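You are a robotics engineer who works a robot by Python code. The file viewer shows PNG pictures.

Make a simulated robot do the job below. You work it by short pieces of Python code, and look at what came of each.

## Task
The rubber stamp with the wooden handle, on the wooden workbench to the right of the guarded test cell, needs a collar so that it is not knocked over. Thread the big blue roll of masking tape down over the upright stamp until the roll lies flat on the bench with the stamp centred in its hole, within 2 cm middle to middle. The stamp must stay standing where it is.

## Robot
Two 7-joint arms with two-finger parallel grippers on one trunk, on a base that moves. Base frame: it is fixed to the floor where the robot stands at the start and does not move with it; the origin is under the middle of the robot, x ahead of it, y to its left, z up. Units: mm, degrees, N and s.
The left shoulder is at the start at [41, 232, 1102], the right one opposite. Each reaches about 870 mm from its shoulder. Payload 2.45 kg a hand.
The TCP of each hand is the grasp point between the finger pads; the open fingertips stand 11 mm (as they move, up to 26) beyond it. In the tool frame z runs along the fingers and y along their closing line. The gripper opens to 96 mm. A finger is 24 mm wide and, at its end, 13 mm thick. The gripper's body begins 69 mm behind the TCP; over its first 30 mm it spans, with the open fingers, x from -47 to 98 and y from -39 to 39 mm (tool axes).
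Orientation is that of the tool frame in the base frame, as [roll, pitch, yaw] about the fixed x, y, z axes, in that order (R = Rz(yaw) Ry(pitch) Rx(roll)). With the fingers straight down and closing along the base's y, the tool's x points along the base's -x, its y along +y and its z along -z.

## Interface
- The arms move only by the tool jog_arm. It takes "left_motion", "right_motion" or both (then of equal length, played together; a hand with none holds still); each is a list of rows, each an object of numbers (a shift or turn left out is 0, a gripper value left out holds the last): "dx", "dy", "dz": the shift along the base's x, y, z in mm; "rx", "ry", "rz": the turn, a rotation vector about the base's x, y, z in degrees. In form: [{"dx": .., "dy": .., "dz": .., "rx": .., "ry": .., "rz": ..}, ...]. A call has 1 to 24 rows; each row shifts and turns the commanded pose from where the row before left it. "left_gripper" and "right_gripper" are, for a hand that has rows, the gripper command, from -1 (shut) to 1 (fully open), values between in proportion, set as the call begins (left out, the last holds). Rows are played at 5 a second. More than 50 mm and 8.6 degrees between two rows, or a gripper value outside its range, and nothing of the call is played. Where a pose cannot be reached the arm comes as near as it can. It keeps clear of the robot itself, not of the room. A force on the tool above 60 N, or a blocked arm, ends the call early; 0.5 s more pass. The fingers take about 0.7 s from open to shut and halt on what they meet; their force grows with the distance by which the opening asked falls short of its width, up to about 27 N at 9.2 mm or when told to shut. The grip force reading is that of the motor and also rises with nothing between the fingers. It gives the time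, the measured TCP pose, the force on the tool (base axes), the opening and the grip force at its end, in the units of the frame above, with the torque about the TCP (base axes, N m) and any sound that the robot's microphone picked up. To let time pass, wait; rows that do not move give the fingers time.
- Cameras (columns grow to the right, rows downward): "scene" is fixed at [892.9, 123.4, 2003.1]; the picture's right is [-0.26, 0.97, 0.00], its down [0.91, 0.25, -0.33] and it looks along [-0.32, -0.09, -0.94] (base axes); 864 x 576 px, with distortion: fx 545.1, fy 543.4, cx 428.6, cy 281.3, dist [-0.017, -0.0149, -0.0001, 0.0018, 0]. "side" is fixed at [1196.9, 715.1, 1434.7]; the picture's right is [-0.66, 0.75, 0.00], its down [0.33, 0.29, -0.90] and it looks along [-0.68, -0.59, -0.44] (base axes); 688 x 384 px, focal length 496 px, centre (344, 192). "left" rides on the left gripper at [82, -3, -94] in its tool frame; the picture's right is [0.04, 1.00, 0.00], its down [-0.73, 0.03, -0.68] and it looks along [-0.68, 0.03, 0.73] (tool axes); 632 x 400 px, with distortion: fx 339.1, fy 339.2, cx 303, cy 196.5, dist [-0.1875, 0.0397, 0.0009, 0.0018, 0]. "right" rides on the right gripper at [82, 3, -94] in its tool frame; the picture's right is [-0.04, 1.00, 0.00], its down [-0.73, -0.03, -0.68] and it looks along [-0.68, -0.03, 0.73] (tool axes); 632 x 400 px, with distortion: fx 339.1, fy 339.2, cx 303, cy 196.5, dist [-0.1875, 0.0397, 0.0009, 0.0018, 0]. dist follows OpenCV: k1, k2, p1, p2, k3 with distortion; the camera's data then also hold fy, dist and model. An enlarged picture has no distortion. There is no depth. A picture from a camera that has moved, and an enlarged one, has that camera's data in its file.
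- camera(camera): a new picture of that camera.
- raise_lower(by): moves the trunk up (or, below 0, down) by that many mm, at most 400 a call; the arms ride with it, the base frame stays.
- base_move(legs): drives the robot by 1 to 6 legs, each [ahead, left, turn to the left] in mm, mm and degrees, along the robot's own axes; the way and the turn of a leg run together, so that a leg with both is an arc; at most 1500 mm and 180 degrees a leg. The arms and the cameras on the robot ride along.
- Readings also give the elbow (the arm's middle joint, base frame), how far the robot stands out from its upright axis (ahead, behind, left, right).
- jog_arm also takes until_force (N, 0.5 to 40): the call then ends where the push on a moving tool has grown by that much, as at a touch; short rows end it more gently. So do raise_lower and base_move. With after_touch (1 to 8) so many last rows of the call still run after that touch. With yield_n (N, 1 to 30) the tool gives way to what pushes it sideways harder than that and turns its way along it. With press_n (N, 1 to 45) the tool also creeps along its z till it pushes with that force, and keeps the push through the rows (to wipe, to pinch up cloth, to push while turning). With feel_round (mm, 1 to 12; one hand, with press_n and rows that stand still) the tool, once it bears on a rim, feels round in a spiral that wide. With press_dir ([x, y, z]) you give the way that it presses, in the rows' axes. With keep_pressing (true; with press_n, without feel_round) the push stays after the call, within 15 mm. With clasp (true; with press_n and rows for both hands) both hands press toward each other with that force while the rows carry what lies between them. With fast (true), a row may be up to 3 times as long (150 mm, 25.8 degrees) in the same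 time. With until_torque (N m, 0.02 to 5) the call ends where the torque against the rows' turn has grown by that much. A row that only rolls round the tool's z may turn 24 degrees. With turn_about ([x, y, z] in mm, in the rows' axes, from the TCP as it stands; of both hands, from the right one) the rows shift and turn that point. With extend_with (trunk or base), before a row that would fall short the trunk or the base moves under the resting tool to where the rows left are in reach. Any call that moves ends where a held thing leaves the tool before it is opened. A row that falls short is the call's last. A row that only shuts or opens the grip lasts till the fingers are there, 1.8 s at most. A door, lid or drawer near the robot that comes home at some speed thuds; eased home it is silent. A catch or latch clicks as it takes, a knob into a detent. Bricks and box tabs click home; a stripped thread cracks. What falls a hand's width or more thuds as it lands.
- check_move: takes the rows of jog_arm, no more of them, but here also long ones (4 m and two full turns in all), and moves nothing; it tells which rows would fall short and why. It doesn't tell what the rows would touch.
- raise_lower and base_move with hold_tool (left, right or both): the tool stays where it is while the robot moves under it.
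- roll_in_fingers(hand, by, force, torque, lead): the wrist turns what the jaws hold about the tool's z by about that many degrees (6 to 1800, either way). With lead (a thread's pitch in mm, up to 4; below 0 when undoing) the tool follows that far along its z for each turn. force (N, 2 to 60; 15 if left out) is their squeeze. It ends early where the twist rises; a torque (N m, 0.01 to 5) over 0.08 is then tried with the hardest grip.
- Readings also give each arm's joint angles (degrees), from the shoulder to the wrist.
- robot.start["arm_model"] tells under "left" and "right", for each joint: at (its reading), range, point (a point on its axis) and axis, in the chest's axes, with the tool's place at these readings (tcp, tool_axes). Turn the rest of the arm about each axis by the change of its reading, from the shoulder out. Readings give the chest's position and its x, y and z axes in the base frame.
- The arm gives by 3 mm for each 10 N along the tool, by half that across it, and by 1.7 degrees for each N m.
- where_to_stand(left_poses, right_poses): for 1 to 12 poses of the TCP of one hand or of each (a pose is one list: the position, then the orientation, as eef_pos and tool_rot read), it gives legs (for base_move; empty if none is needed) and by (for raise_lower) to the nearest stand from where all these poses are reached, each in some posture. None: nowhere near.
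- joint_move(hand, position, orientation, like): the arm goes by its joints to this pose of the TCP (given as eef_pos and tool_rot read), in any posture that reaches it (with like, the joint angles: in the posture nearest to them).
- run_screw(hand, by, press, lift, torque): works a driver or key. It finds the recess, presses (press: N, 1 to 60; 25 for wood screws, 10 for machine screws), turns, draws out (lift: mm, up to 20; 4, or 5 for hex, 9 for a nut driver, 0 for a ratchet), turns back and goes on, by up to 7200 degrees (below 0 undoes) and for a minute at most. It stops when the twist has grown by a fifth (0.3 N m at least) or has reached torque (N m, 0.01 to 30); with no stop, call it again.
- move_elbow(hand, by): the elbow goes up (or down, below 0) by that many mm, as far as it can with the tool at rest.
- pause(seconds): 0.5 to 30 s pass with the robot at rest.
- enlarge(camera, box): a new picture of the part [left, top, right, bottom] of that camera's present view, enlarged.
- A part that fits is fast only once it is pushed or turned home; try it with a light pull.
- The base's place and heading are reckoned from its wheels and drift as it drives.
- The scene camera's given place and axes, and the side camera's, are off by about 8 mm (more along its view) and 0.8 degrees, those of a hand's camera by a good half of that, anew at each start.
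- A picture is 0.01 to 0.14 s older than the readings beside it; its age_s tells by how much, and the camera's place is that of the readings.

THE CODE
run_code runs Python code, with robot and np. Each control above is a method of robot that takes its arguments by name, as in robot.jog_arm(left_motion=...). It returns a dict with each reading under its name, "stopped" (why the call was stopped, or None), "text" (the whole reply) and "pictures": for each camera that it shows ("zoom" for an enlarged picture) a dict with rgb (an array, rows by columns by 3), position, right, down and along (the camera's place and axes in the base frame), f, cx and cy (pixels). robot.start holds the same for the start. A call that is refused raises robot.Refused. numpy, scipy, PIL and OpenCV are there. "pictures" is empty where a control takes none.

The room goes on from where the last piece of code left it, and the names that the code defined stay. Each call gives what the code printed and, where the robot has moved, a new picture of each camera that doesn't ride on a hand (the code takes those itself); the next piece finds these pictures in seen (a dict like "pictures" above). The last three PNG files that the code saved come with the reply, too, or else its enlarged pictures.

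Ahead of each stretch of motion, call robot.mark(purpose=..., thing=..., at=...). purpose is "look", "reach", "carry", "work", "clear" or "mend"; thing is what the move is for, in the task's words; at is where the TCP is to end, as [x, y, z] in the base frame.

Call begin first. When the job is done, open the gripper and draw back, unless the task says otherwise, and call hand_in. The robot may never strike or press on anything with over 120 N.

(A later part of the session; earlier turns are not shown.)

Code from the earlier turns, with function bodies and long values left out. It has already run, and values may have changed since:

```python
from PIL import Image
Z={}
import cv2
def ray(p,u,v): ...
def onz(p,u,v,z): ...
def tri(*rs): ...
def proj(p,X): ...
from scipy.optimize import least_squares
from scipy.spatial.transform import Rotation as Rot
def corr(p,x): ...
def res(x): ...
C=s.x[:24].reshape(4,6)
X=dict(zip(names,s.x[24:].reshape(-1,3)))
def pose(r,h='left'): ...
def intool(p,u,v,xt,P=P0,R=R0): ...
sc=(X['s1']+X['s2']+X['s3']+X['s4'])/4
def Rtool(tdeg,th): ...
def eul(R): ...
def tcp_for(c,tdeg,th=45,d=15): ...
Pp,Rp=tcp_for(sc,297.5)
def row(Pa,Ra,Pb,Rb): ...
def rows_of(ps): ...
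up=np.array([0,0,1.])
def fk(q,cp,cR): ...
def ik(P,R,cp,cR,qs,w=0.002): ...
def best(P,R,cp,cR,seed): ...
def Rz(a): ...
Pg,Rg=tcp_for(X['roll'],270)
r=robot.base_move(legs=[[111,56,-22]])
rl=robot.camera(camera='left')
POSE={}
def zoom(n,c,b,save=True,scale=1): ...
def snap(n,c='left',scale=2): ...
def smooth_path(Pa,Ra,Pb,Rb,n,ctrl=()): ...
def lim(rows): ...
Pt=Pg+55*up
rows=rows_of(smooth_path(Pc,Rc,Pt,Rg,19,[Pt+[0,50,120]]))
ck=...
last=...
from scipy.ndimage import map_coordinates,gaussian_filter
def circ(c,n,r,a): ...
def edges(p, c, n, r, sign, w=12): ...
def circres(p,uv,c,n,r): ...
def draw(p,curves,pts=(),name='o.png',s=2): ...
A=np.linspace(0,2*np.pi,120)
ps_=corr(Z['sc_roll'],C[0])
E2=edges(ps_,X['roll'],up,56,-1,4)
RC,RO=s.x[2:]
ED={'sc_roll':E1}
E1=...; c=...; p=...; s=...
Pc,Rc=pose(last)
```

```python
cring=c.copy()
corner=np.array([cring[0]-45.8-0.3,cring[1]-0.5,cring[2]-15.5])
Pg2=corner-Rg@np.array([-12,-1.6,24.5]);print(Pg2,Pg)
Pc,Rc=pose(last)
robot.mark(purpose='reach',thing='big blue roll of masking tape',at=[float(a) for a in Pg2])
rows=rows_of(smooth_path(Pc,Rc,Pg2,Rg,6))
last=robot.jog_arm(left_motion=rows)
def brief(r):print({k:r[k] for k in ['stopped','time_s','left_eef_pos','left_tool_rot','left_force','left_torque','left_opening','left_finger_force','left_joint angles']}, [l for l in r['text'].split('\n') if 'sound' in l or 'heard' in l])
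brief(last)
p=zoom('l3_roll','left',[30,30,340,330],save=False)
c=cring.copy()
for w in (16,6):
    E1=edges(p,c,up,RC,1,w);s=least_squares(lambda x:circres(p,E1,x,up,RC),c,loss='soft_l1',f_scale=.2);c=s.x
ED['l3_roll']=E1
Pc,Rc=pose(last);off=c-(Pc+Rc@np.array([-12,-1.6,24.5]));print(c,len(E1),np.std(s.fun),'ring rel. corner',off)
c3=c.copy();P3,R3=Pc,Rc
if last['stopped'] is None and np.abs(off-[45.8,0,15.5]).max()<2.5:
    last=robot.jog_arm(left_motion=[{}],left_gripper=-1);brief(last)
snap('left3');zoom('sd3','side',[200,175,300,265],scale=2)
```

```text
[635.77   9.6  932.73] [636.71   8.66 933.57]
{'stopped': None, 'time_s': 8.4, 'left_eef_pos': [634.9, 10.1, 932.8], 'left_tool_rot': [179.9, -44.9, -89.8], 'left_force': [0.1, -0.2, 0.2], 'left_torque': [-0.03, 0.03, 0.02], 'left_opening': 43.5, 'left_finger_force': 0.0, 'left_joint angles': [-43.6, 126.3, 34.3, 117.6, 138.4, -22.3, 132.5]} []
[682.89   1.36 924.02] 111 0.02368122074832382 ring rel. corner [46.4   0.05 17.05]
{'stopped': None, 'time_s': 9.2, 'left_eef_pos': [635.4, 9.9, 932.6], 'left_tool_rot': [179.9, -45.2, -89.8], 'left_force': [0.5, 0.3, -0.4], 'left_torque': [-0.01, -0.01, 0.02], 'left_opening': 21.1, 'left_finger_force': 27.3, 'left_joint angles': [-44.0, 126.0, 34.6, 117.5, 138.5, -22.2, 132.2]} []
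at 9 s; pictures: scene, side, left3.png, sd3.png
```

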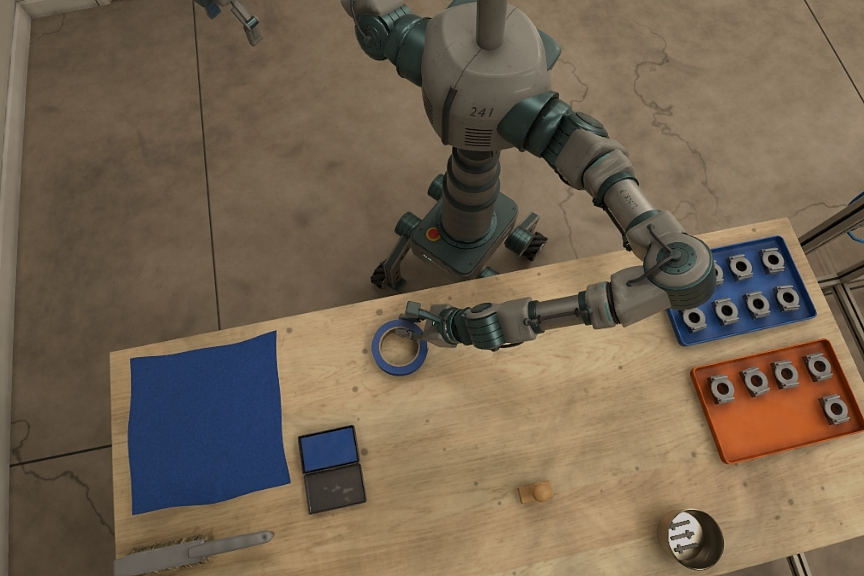

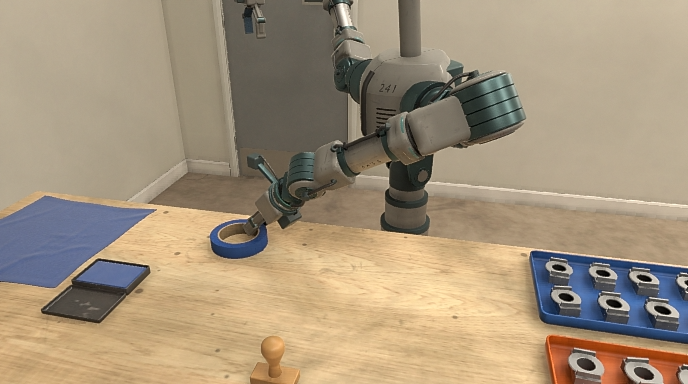

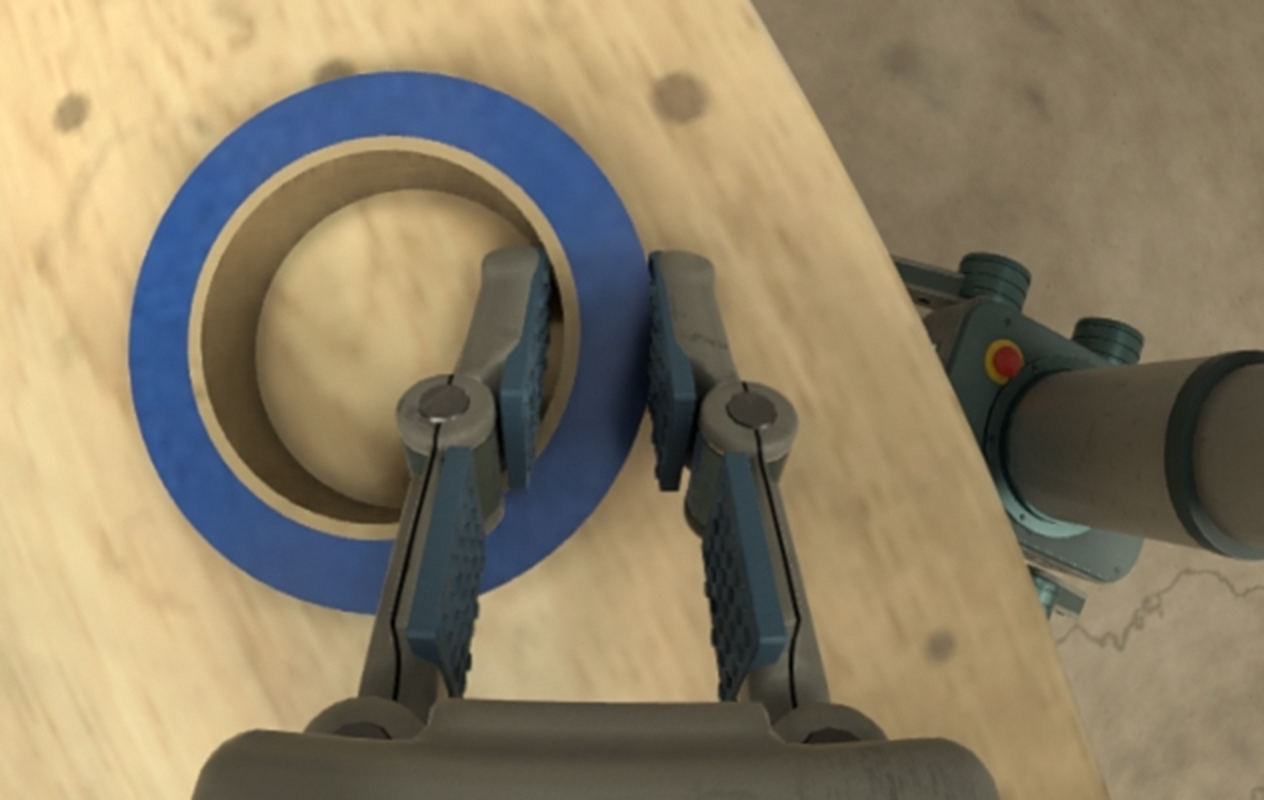

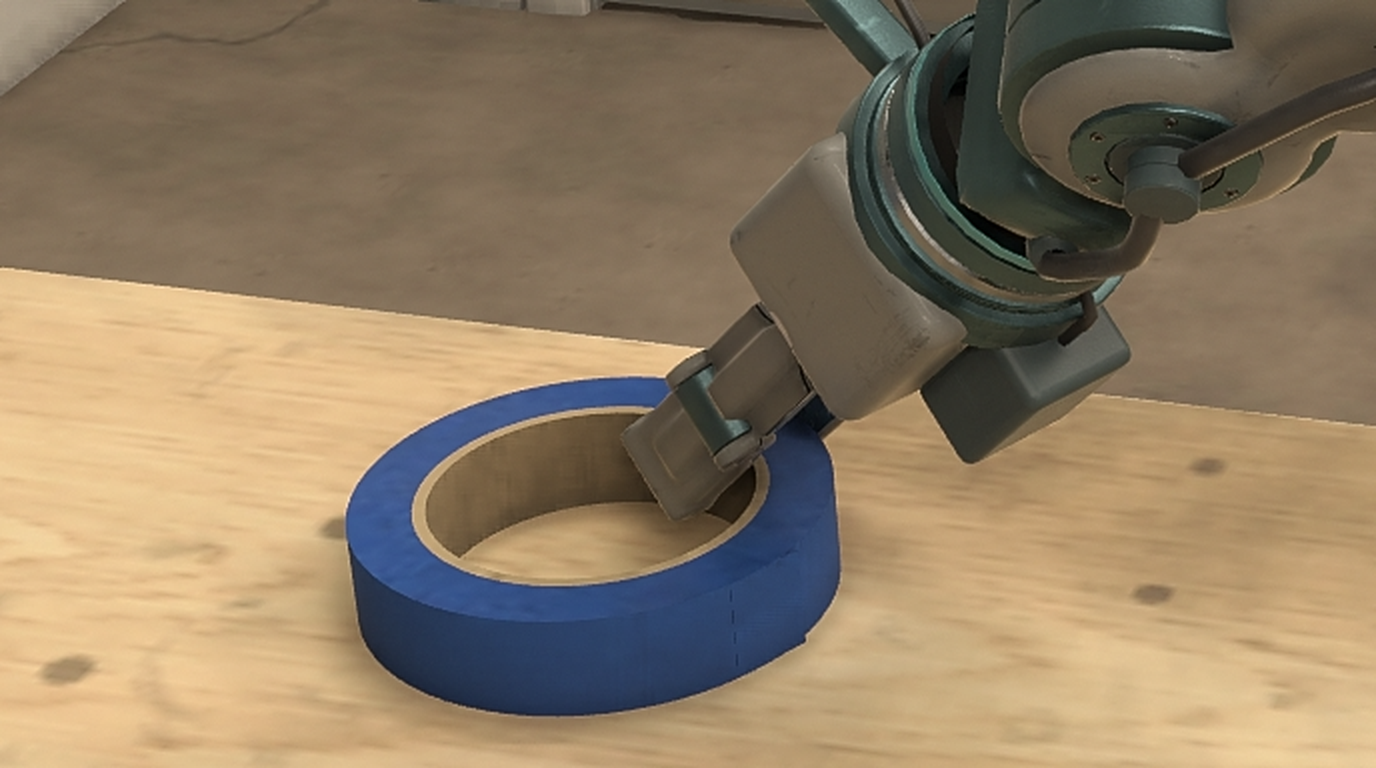

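```python
def fitring(p,c0,n0=up):
    x=np.r_[c0,n0[:2]/n0[2]]
    for w in (20,8,5):
        n=np.r_[x[3:],1.]
        E1=edges(p,x[:3],n,RC,1,w);E2=edges(p,x[:3],n,RO,-1,w)
        s=least_squares(lambda x:np.r_[circres(p,E1,x[:3],np.r_[x[3:],1.],RC),circres(p,E2,x[:3],np.r_[x[3:],1.],RO)],x,loss='cauchy',f_scale=.1,x_scale=[1,1,1,.02,.02]);x=s.x
    n=np.r_[x[3:],1.];return x[:3],n/np.linalg.norm(n),np.median(np.abs(s.fun)),(E1,E2)
c,n,e,_=fitring(Z['l3_roll'],c3);print('before grip',c,np.degrees(n[:2]),e,R3.T@(c-P3));nflat_t=R3.T@n
p=zoom('l4_roll','left',[30,20,340,330],save=False)
Pgr,Rgr=pose(last)
c,n,e,_=fitring(p,c3);ct=Rgr.T@(c-Pgr);print('gripped',c,np.degrees(n[:2]),e,ct)
Pt=np.array([sc[0]+1,sc[1]+1,c[2]+100])-Rp@ct
robot.mark(purpose='carry',thing='big blue roll of masking tape',at=[float(a) for a in Pt-100*up])
rows=rows_of(smooth_path(Pgr,Rgr,Pt,Rp,18,[Pgr+110*up,(Pgr+Pt)/2+65*up]));print(Pt,lim(rows))
ck=robot.check_move(left_motion=rows+[{'dz':-100}])['text'];print(ck)
if 'every row' in ck:
    last=robot.jog_arm(left_motion=rows);brief(last)
    snap('left5');zoom('sd5','side',[200,260,350,384],scale=2);zoom('sc5','scene',[490,440,590,540])
```

```text
before grip [682.94   1.31 923.8 ] [-0.1  -0.03] 0.07640832012078391 [ -0.01 -48.03  12.61]
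gripped [681.69   1.89 923.96] [0.19 0.02] 0.06933258436166767 [ -0.38 -46.28  11.81]
[ 833.92  309.57 1032.57] (np.float64(35.76898061038188), np.float64(1.8452791095968855))
every row is in reach
{'stopped': None, 'time_s': 13.9, 'left_eef_pos': [833.1, 308.1, 1032.7], 'left_tool_rot': [-179.6, -44.9, -62.7], 'left_force': [0.0, -0.2, -1.1], 'left_torque': [-0.02, 0.03, 0.0], 'left_opening': 21.1, 'left_finger_force': 27.2, 'left_joint angles': [-26.4, 109.3, 25.1, 75.3, 145.1, -57.3, 120.9]} []
at 14 s; pictures: scene, side, left5.png, sd5.png, sc5.png
```

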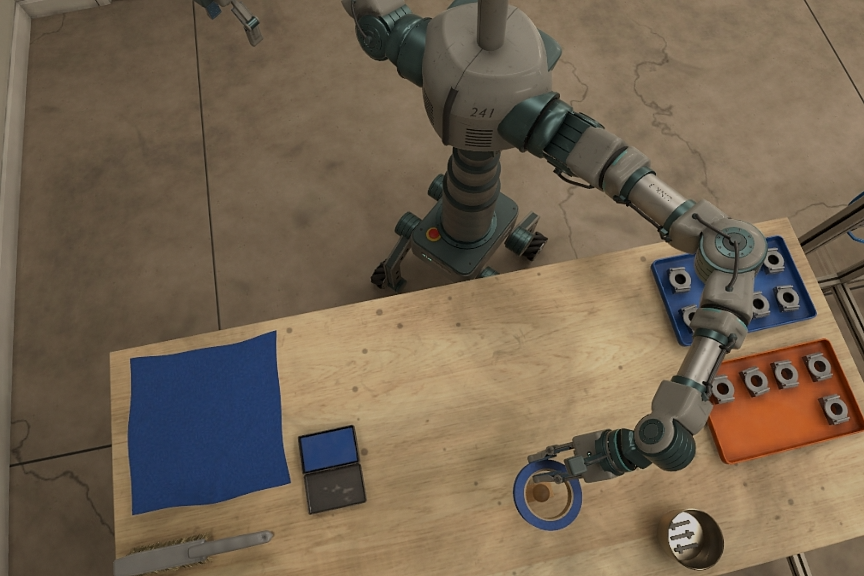

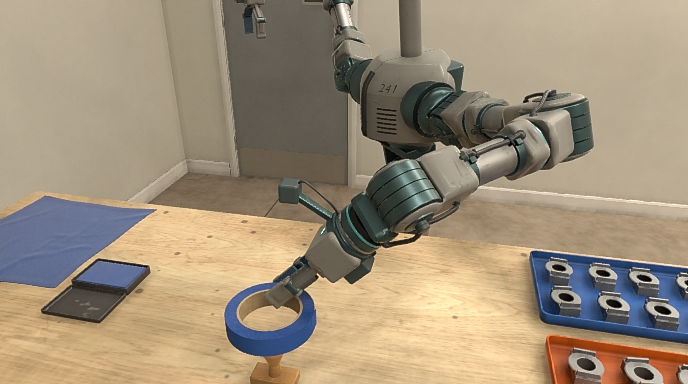

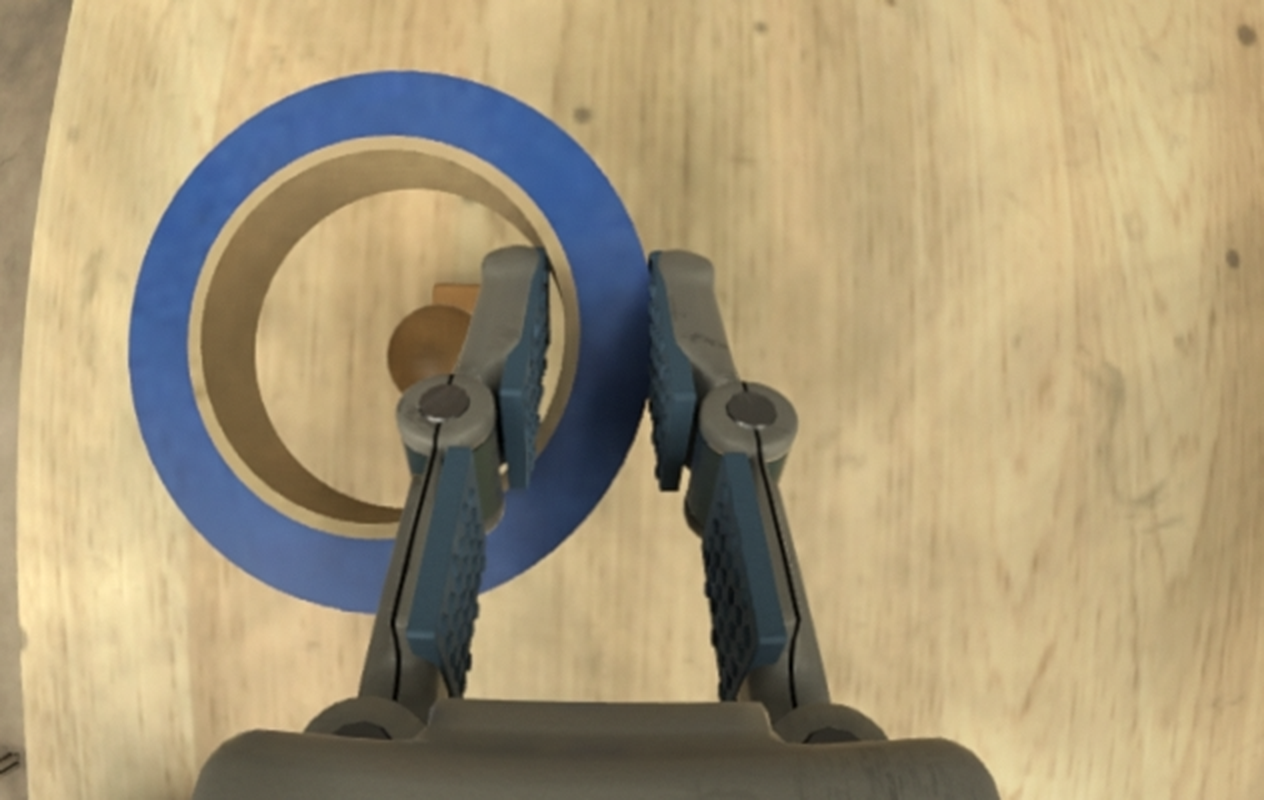

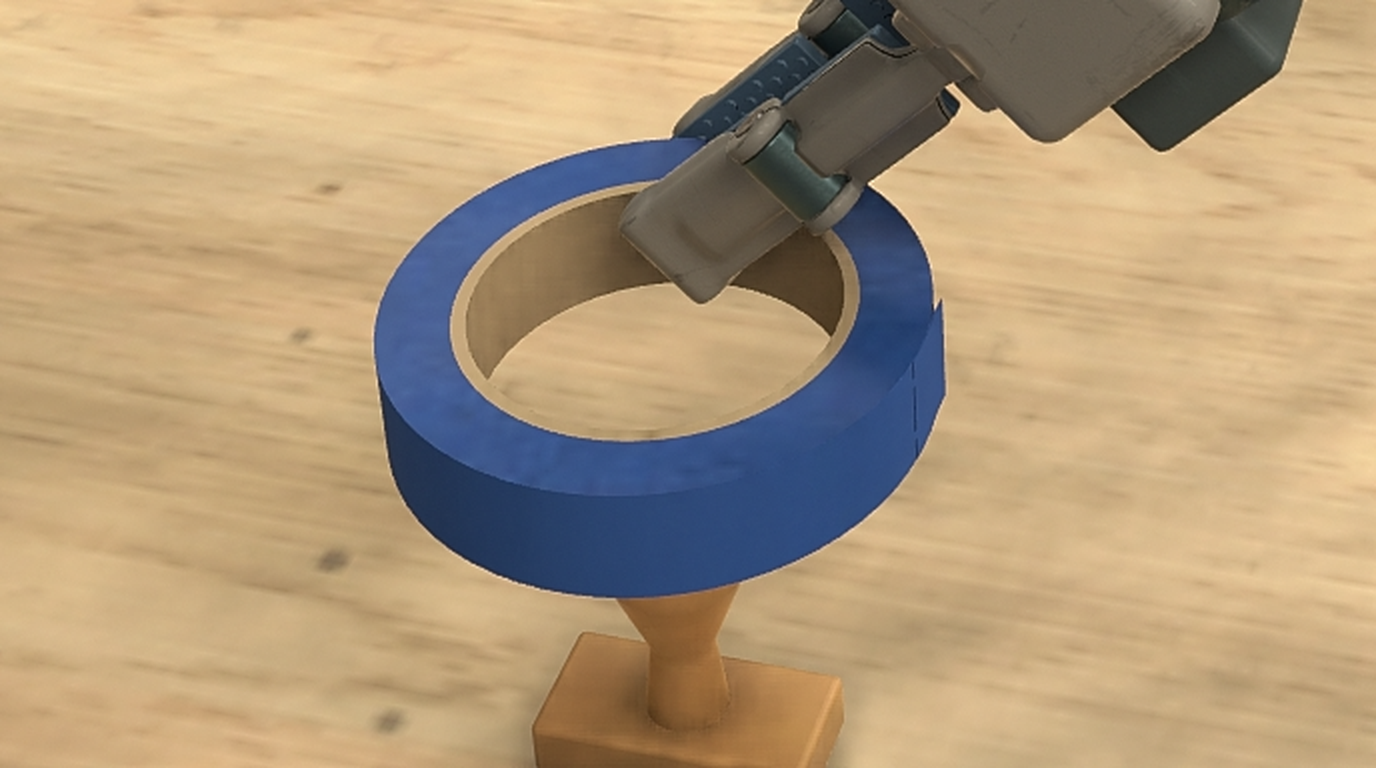

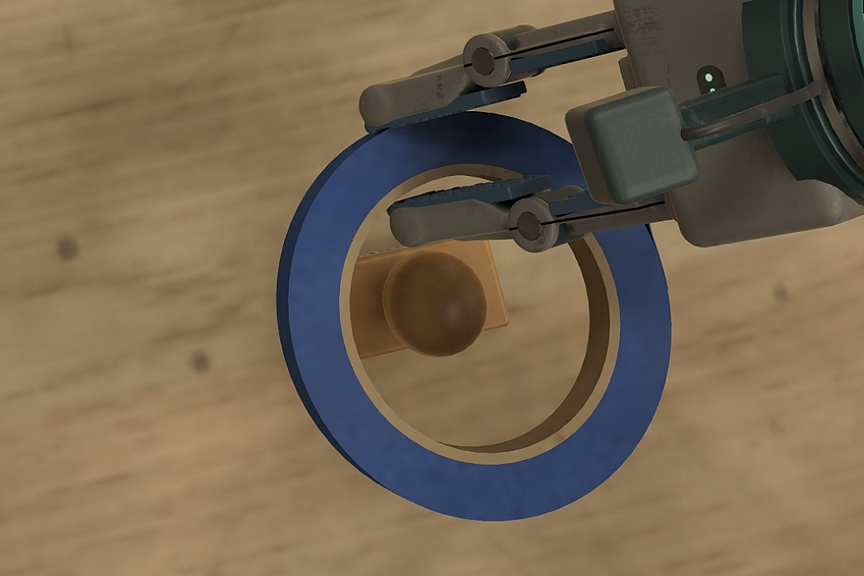

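```python
Pc,Rc=pose(last)
p=zoom('l5_roll','left',[30,20,340,330],save=False)
c5,n5,e,_=fitring(p,Pc+Rc@ct);print('hand',c5,np.degrees(n5[:2]),e,Rc.T@(c5-Pc))
q=corr(Z['sc5'],C[0]);E1=edges(q,c5-2*up,up,RC,1,14)
s=least_squares(lambda x:circres(q,E1,x,up,RC),c5,loss='cauchy',f_scale=.1);cs=s.x;print('scene ring',cs,'stamp',sc,X['knob'])
q2=corr(Z['sd5'],C[1]);E1=edges(q2,cs,up,RC,1,10)
s=least_squares(lambda x:circres(q2,E1,x,up,RC),cs,loss='cauchy',f_scale=.1);print('side ring',s.x)
ul=np.array([np.cos(np.radians(117.5)),np.sin(np.radians(117.5)),0]);us=np.array([ul[1],-ul[0],0])
def rect(c,a=31.5,b=15):return np.array([c+a*i*ul+b*j*us for i,j in [(1,1),(1,-1),(-1,-1),(-1,1)]])
draw(q,[circ(cs,up,RC,A),circ(np.r_[cs[:2],913.7],up,38.2,A),rect(sc),circ(np.r_[sc[:2],961],up,16.4,A)],name='o1.png')
p=zoom('l5_st','left',[170,125,290,235],save=False)
draw(p,[rect(np.r_[c5[:2],916]),circ(np.r_[c5[:2],963],up,16.4,A),circ(np.r_[c5[:2],916],up,38.2,A)],name='o2.png')
```

```text
hand [ 878.01  324.08 1023.75] [-0.16 -0.53] 0.07387381701161999 [ -1.78 -47.16  11.19]
scene ring [ 877.04  323.22 1024.64] stamp [877.7  322.77 913.74] [877.05 323.03 959.77]
side ring [ 876.54  322.1  1023.63]
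at 14 s; pictures: o1.png, o2.png
```

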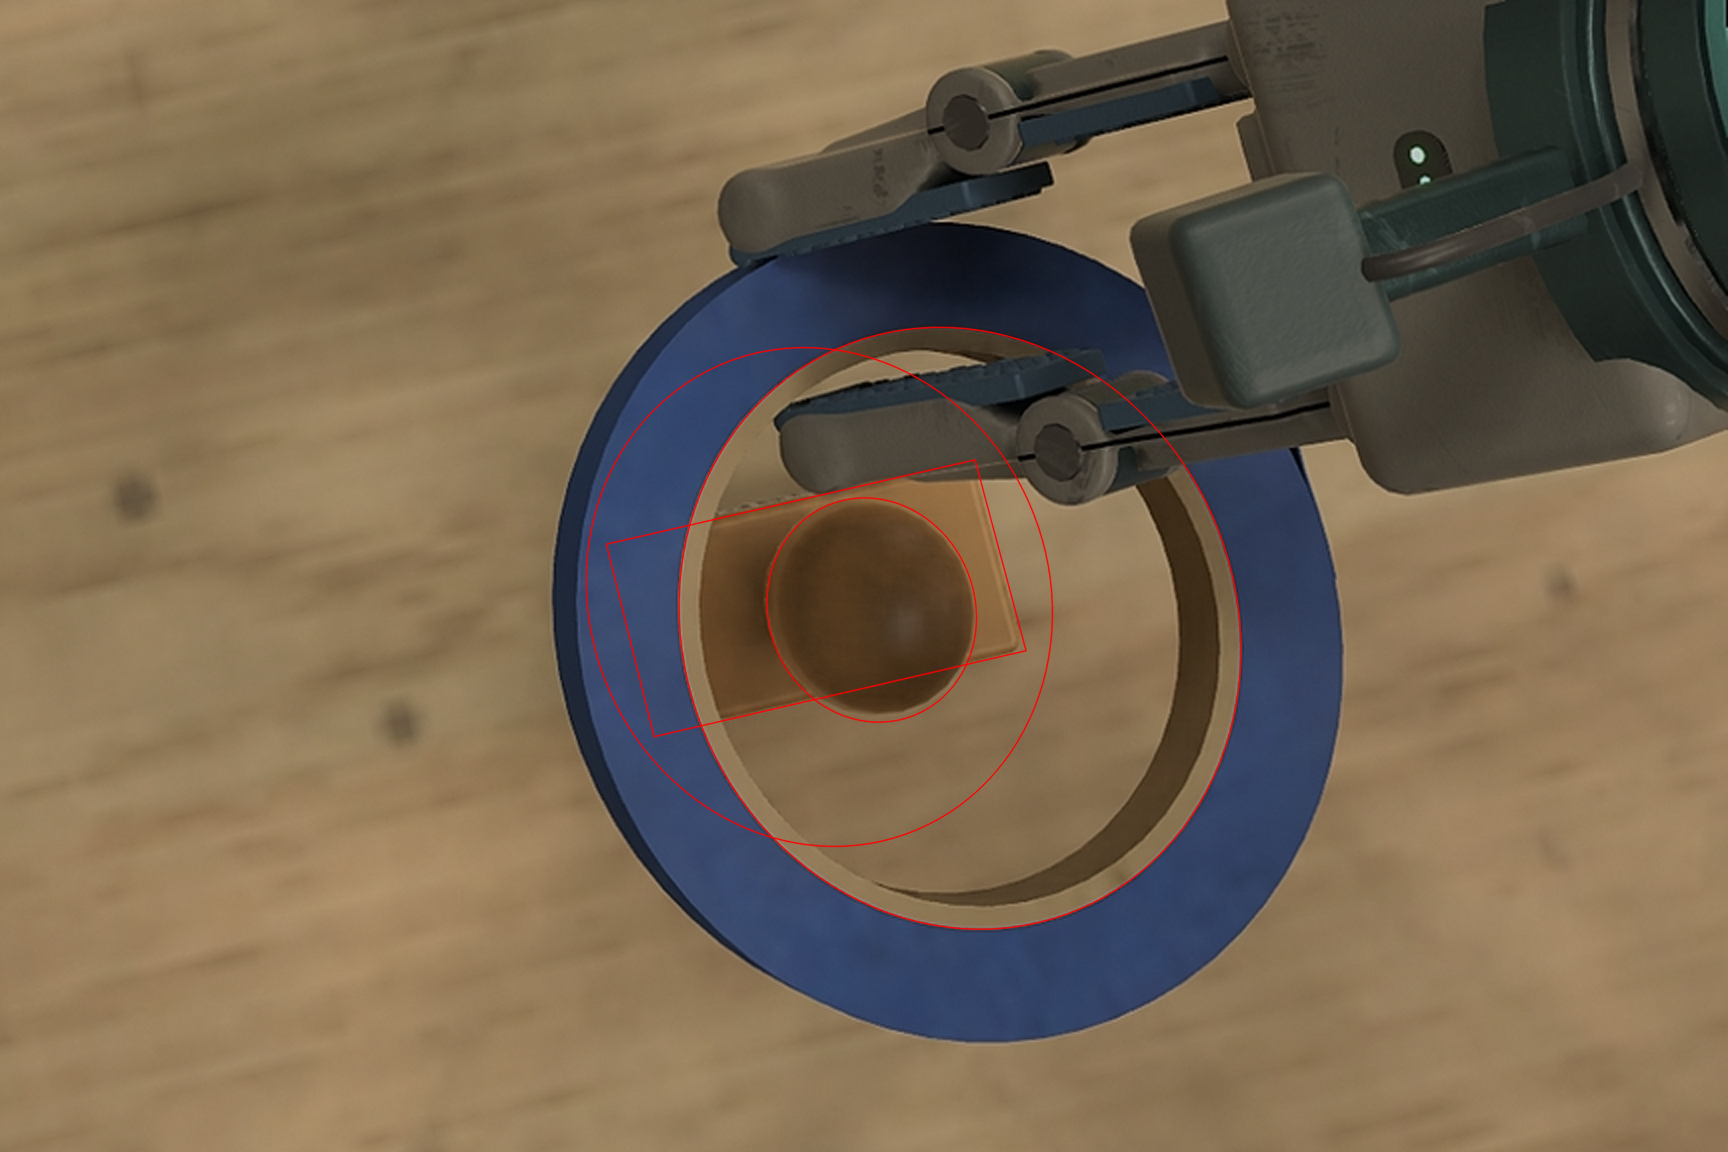

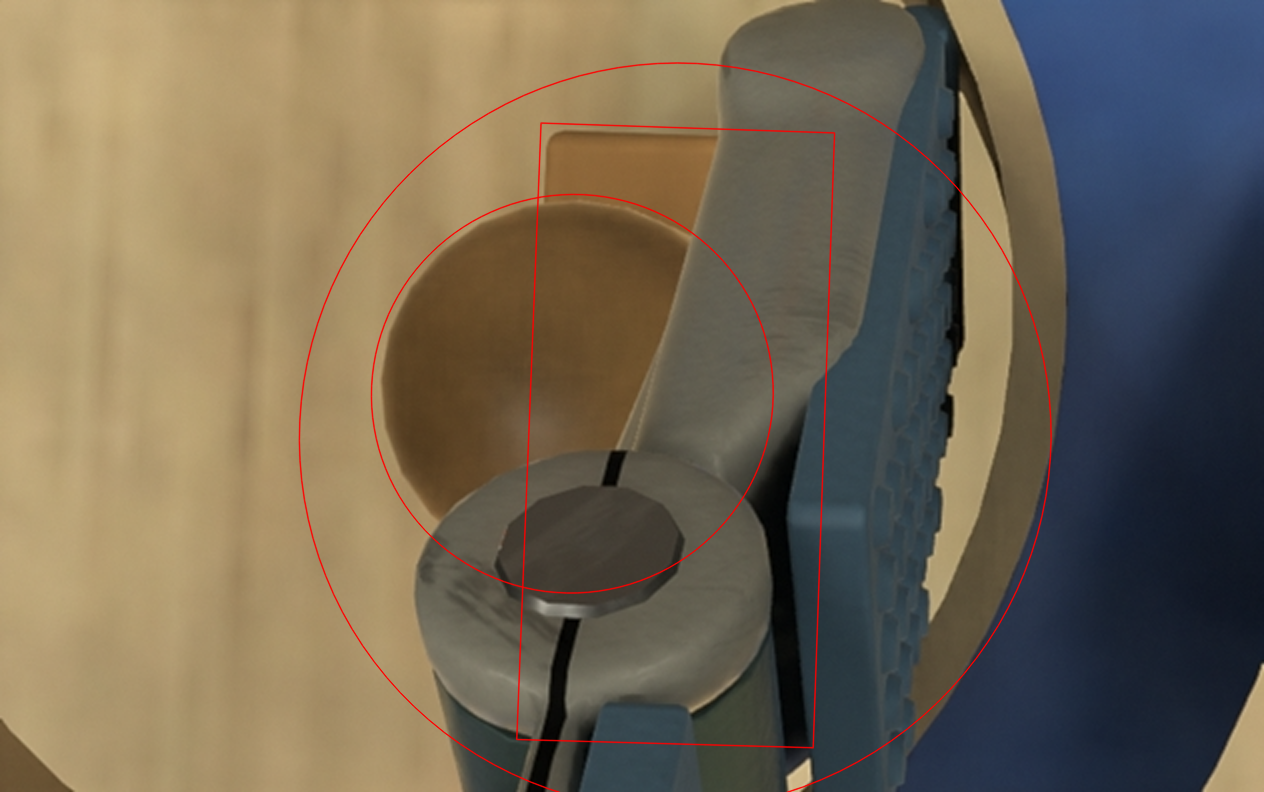

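```python
P5,R5=pose(last)
d=-1.8*us-72*up
robot.mark(purpose='carry',thing='big blue roll of masking tape',at=[float(a) for a in P5-1.8*us-100*up])
rows=rows_of(smooth_path(P5,R5,P5+d,R5,10))
last=robot.jog_arm(left_motion=rows);brief(last)
def measure(tag,zs=916):
    Pc,Rc=pose(last)
    p=zoom('l%s_roll'%tag,'left',[30,20,340,330],save=False)
    c,n,e,_=fitring(p,Pc+Rc@ct);print('hand',c,np.degrees(n[:2]),e,Rc.T@(c-Pc))
    q=corr(zoom('sc'+tag,'scene',[490,440,590,540],save=False),C[0]);E1=edges(q,c-[1,1,0],up,RC,1,14)
    s=least_squares(lambda x:circres(q,E1,x,up,RC),c,loss='cauchy',f_scale=.1);cs=s.x;print('scene ring',cs,'stamp-ring long,short',(sc-cs)@ul,(sc-cs)@us)
    draw(q,[circ(cs,up,RC,A),circ(np.r_[cs[:2],913.7],up,38.2,A),rect(sc)],name='o1.png',s=1)
    draw(p,[rect(np.r_[c[:2],zs]),circ(np.r_[c[:2],963],up,16.4,A),circ(np.r_[c[:2],zs],up,38.2,A)],name='o2.png')
    zoom('sd'+tag,'side',[200,280,350,384],scale=2)
    return c,cs
c6,cs6=measure('6')
```

```text
{'stopped': None, 'time_s': 16.3, 'left_eef_pos': [831.9, 309.2, 959.5], 'left_tool_rot': [-179.6, -44.9, -62.7], 'left_force': [0.2, 0.6, -1.0], 'left_torque': [-0.02, 0.02, 0.0], 'left_opening': 21.1, 'left_finger_force': 26.5, 'left_joint angles': [-34.8, 106.9, 25.6, 77.6, 147.1, -49.9, 115.1]} []
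hand [877.48 323.13 951.37] [-0.32 -0.44] 0.01251992257842005 [  0.29 -46.81  12.1 ]
scene ring [875.77 322.19 951.68] stamp-ring long,short -0.378449798252687 1.9754523305789862
at 16 s; pictures: scene, side, o1.png, o2.png, sd6.png
```

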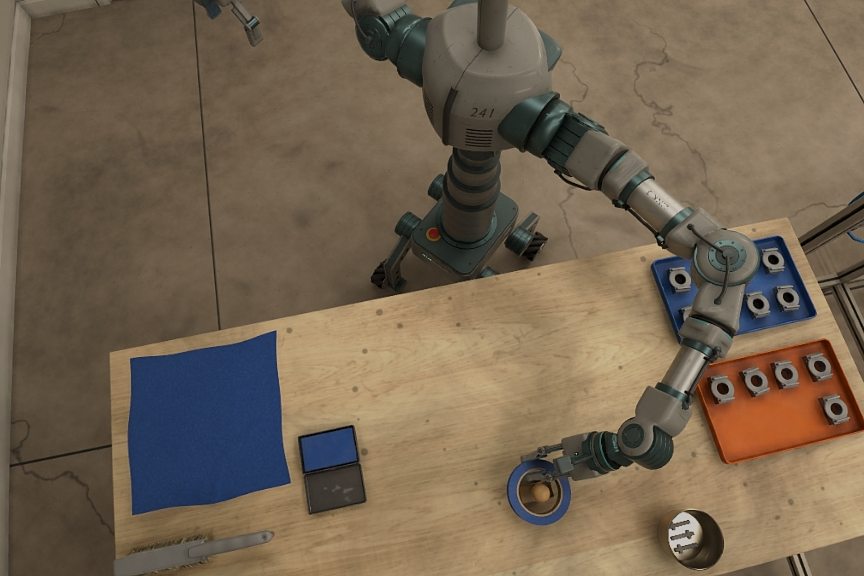

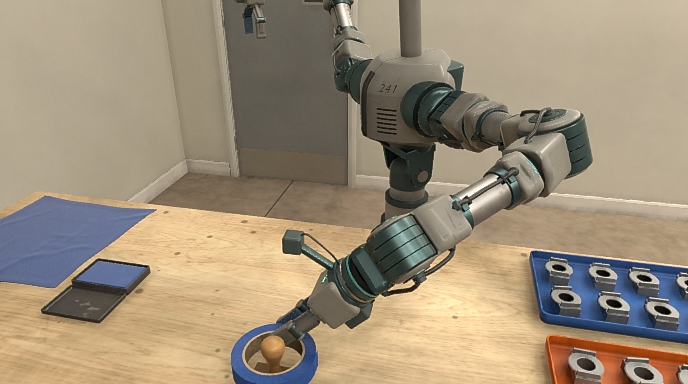

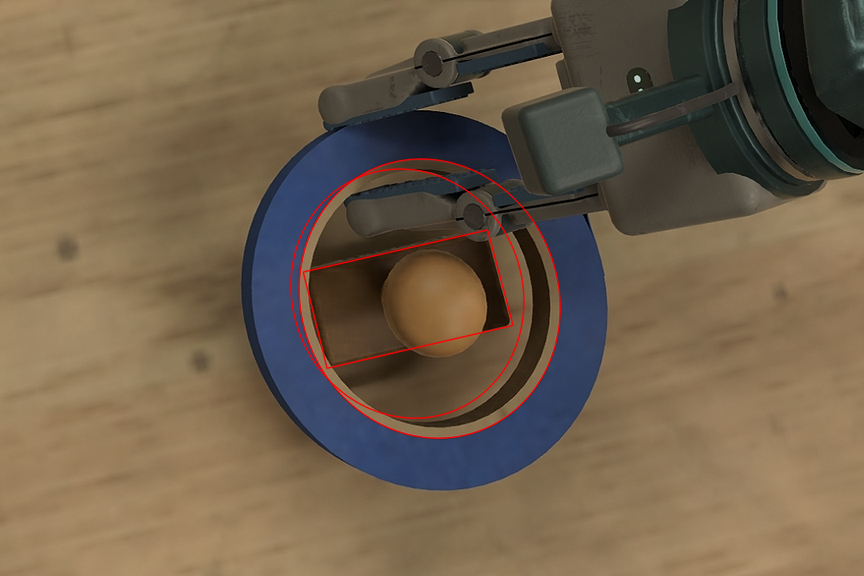

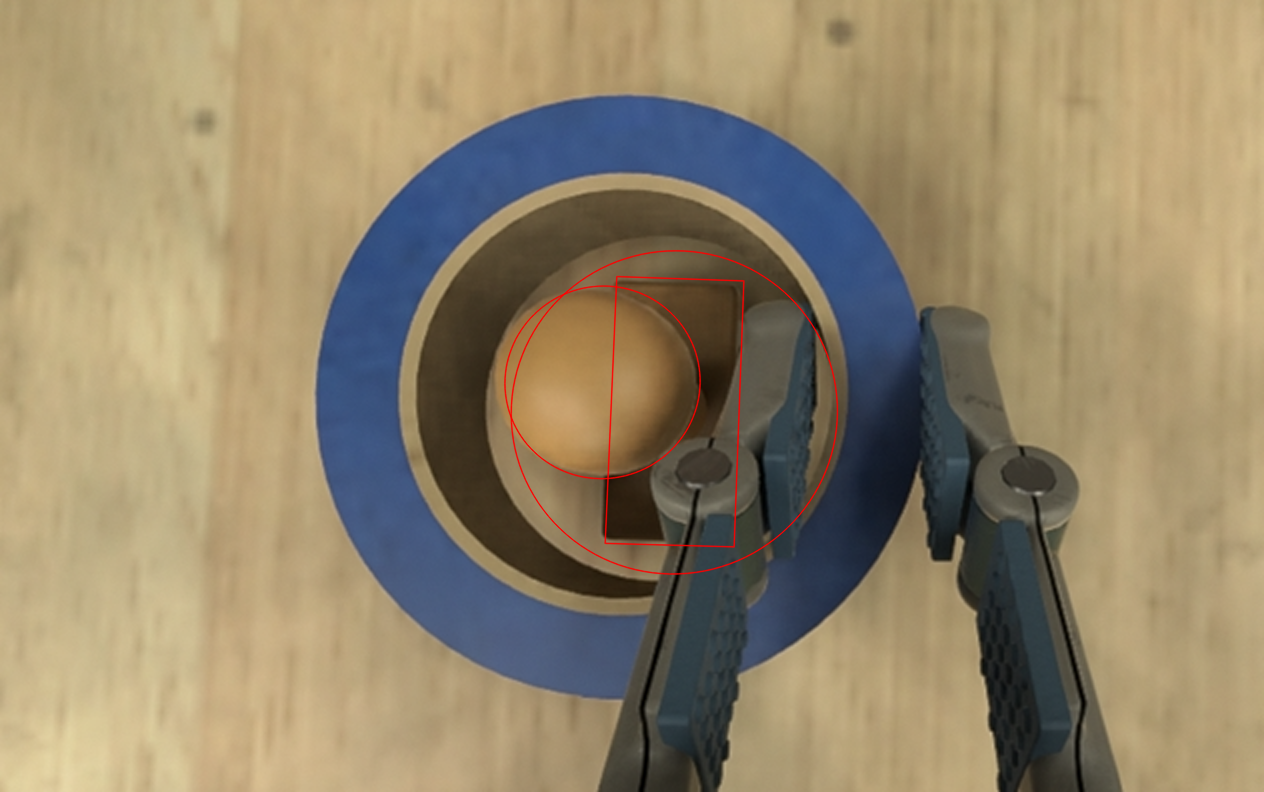

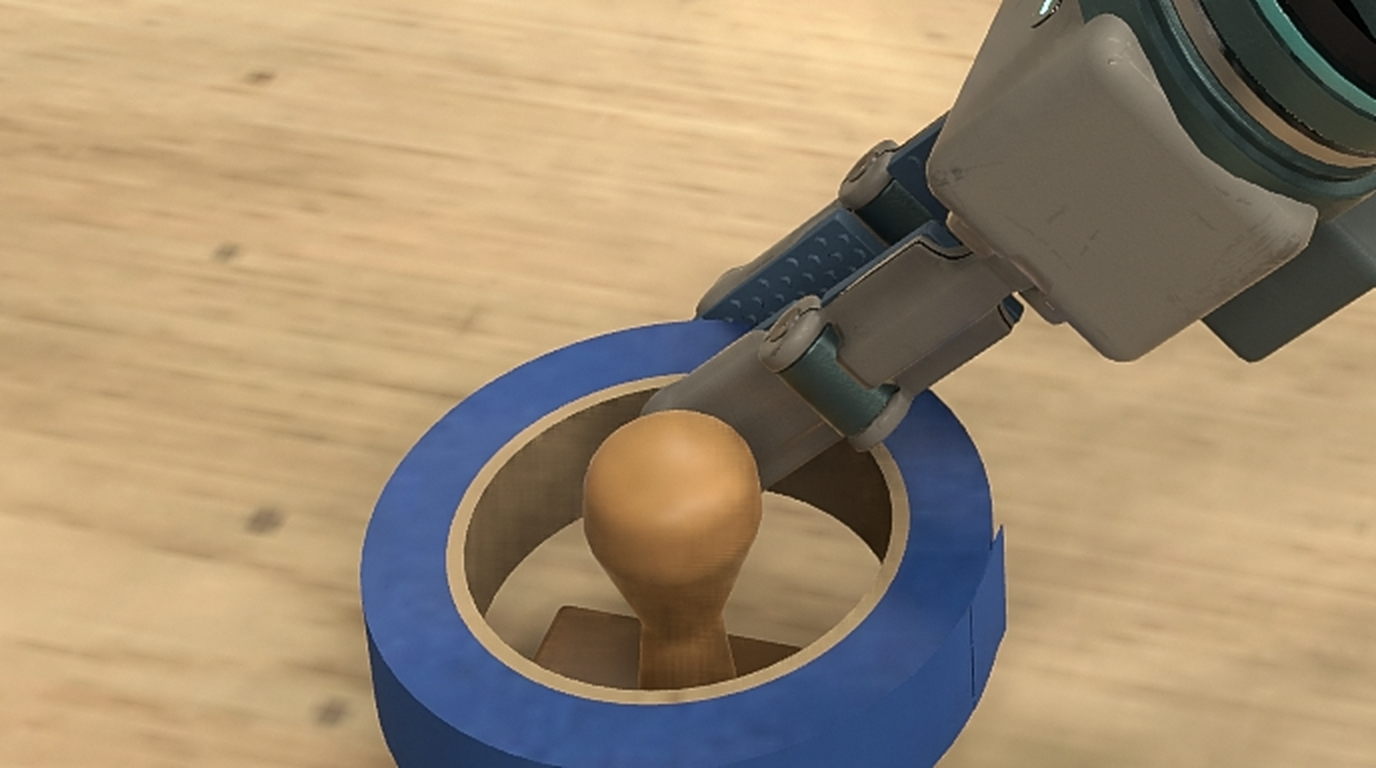

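```python
rows=[{'dz':-a} for a in (4,5,5,5,3.5,2.5,1.5,1.2,1,1,1,1)]
last=robot.jog_arm(left_motion=rows,until_force=2.5);brief(last)
c7,cs7=measure('7')
```

```text
{'stopped': "stopped in row 11 (left hand): the force on the tool changed by as much as was asked; the commanded pose now lies on the row's line, as far along as the tool got", 'time_s': 18.9, 'left_eef_pos': [831.5, 307.6, 932.4], 'left_tool_rot': [-179.6, -45.0, -62.6], 'left_force': [0.2, -0.7, 1.1], 'left_torque': [-0.08, 0.07, -0.03], 'left_opening': 20.5, 'left_finger_force': 27.0, 'left_joint angles': [-41.9, 105.6, 30.6, 77.3, 146.8, -48.1, 113.2]} []
hand [875.81 322.98 924.67] [-0.25 -0.37] 0.009873118590242314 [ -0.7  -46.35  10.55]
scene ring [875.55 322.45 923.28] stamp-ring long,short -0.7103341989031027 2.04723496588281
at 19 s; pictures: scene, side, o1.png, o2.png, sd7.png
```

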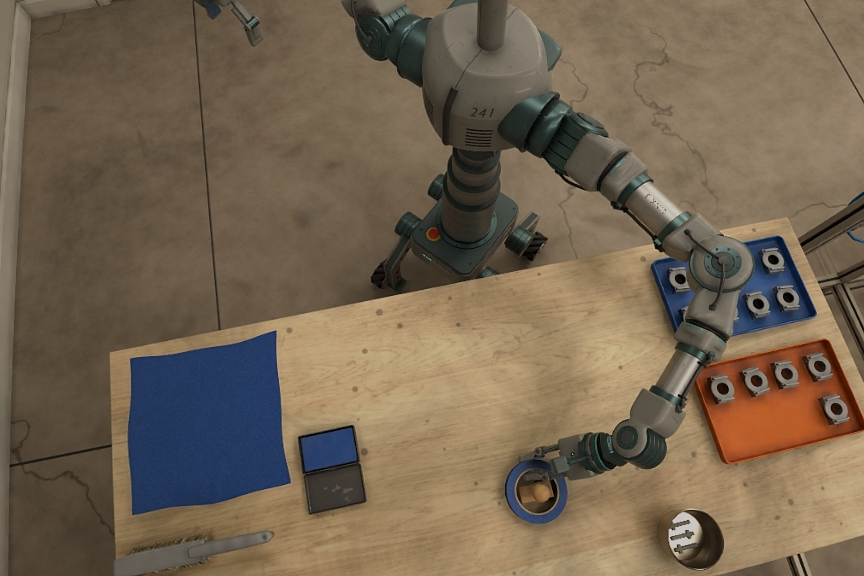

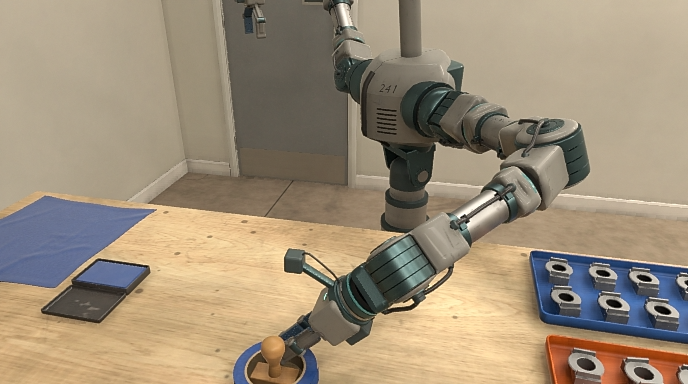

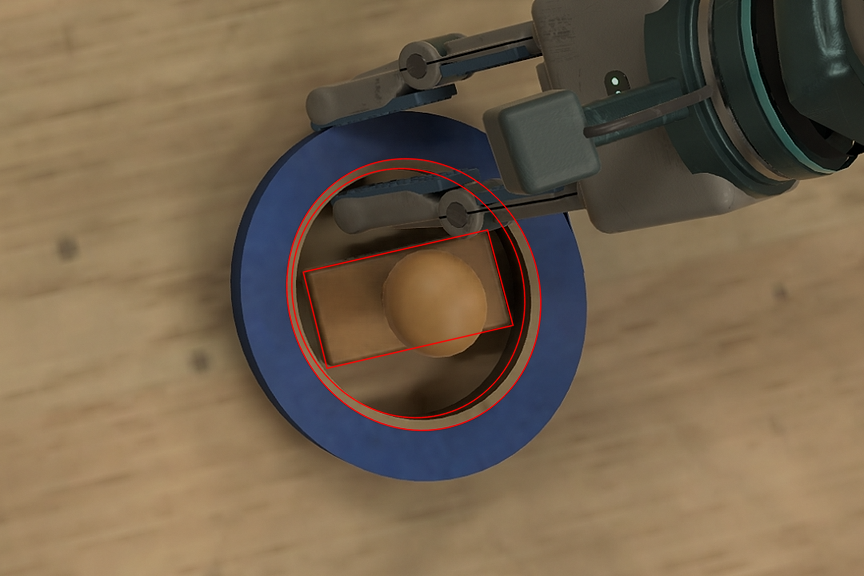

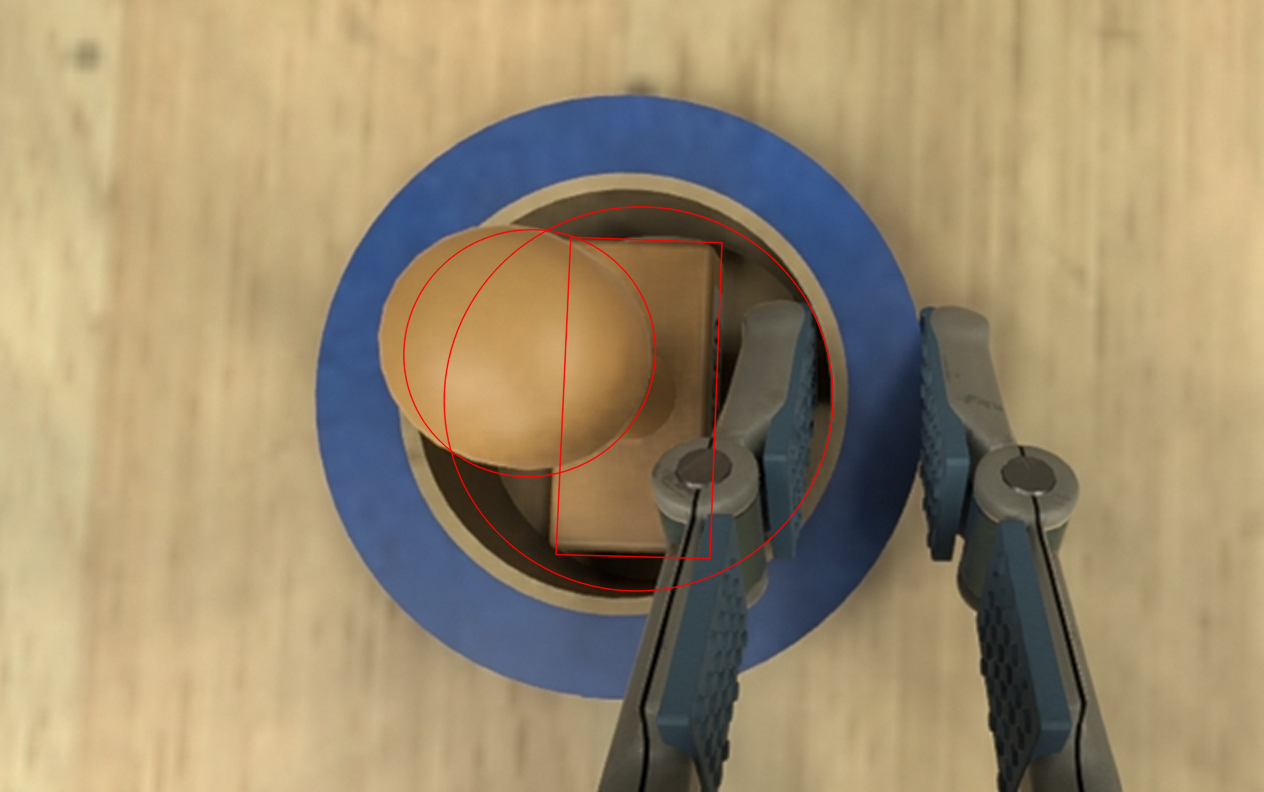

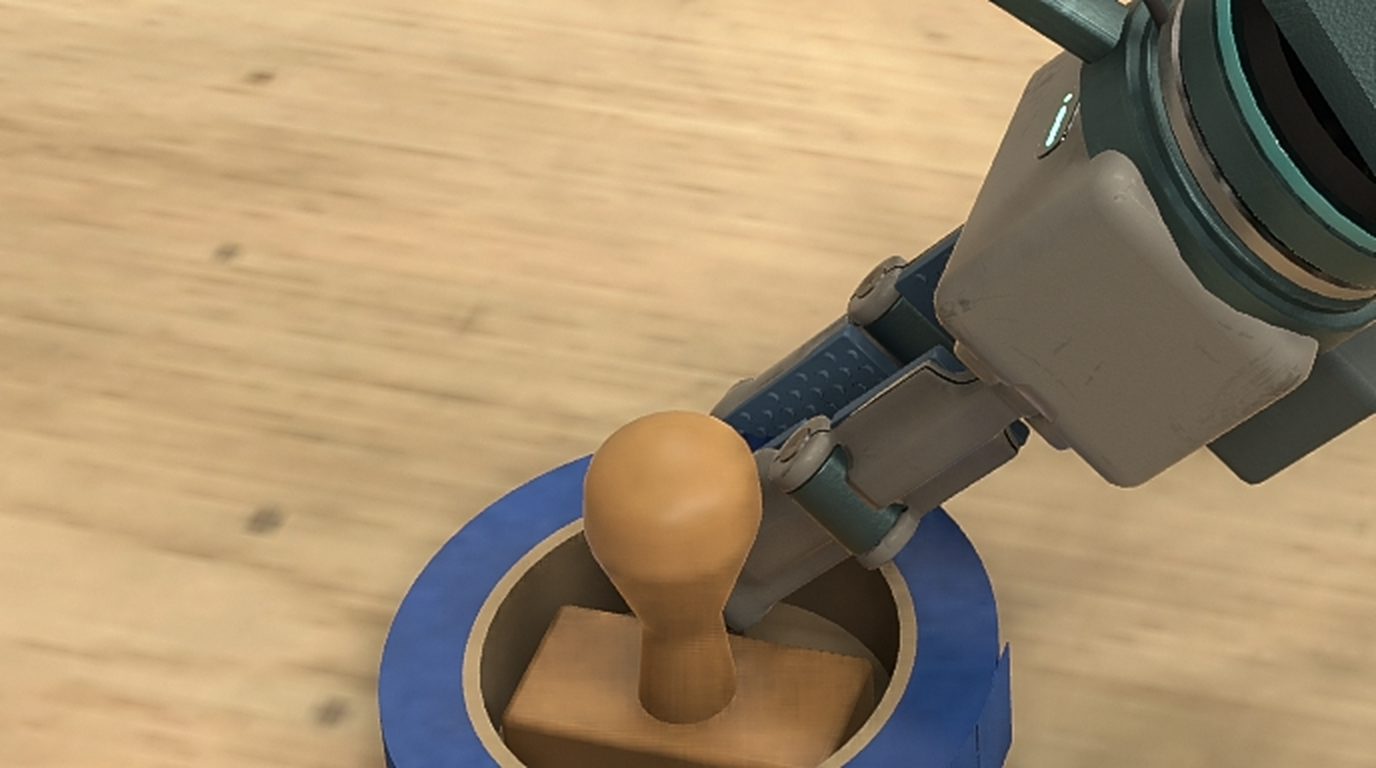

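```python
P7,R7=pose(last)
Pa=P7+85*up+52*ul-12*us;Pb=Pa+75*up+30*ul-90*us
r1=rows_of(smooth_path(P7,R7,Pa,R7,7,[P7+30*up+17*ul,P7+60*up+36*ul]))
r2=rows_of(smooth_path(Pa,R7,Pb,R7,5,[Pa+40*up+22*ul-25*us]))
ck=robot.check_move(left_motion=r1+r2)['text'];print(ck)
if 'every row' in ck:
    robot.mark(purpose='clear',thing='big blue roll of masking tape',at=[float(a) for a in Pb])
    last=robot.jog_arm(left_motion=[{}],left_gripper=-0.45);brief(last)
    if last['left_opening']>24 and last['stopped'] is None:
        last=robot.jog_arm(left_motion=r1);brief(last)
        if last['stopped'] is None:
            last=robot.jog_arm(left_motion=r2,left_gripper=1);brief(last)
    zoom('sc8','scene',[495,453,575,533]);zoom('sd8','side',[235,320,315,384]);snap('left8',scale=1)
    q=corr(Z['sc8'],C[0]);c8,n8,e,_=fitring(q,cs7);print('ring',c8,np.degrees(n8[:2]),e,'offset',(sc-c8)[:2])
    q=corr(Z['sd8'],C[1]);c9,n9,e,_=fitring(q,cs7);print('ring side',c9,np.degrees(n9[:2]),e)
```

```text
every row is in reach
{'stopped': None, 'time_s': 19.8, 'left_eef_pos': [832.2, 309.2, 931.6], 'left_tool_rot': [-179.8, -45.0, -62.6], 'left_force': [-0.6, -0.9, -0.1], 'left_torque': [0.0, 0.01, 0.02], 'left_opening': 25.9, 'left_finger_force': 0.1, 'left_joint angles': [-42.1, 105.7, 30.7, 77.1, 147.0, -48.2, 113.1]} []
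{'stopped': None, 'time_s': 21.5, 'left_eef_pos': [797.8, 347.9, 1017.8], 'left_tool_rot': [-179.7, -45.0, -62.6], 'left_force': [-0.4, 0.3, 0.7], 'left_torque': [0.0, 0.0, -0.01], 'left_opening': 25.9, 'left_finger_force': 0.0, 'left_joint angles': [-18.2, 96.0, 28.1, 80.7, 129.5, -64.8, 126.4]} []
{'stopped': None, 'time_s': 22.8, 'left_eef_pos': [701.3, 333.3, 1091.8], 'left_tool_rot': [-179.2, -45.1, -62.9], 'left_force': [-0.2, 0.1, 0.3], 'left_torque': [0.02, 0.03, 0.01], 'left_opening': 95.7, 'left_finger_force': 0.1, 'left_joint angles': [-2.7, 78.5, 44.5, 101.1, 108.7, -88.0, 150.9]} []
ring [875.61 322.5  923.48] [-0.15 -0.02] 0.01380600669884302 offset [2.09 0.26]
ring side [875.74 322.52 923.15] [-0.14 -0.07] 0.0329475683298206
at 23 s; pictures: scene, side, sc8.png, sd8.png, left8.png
```

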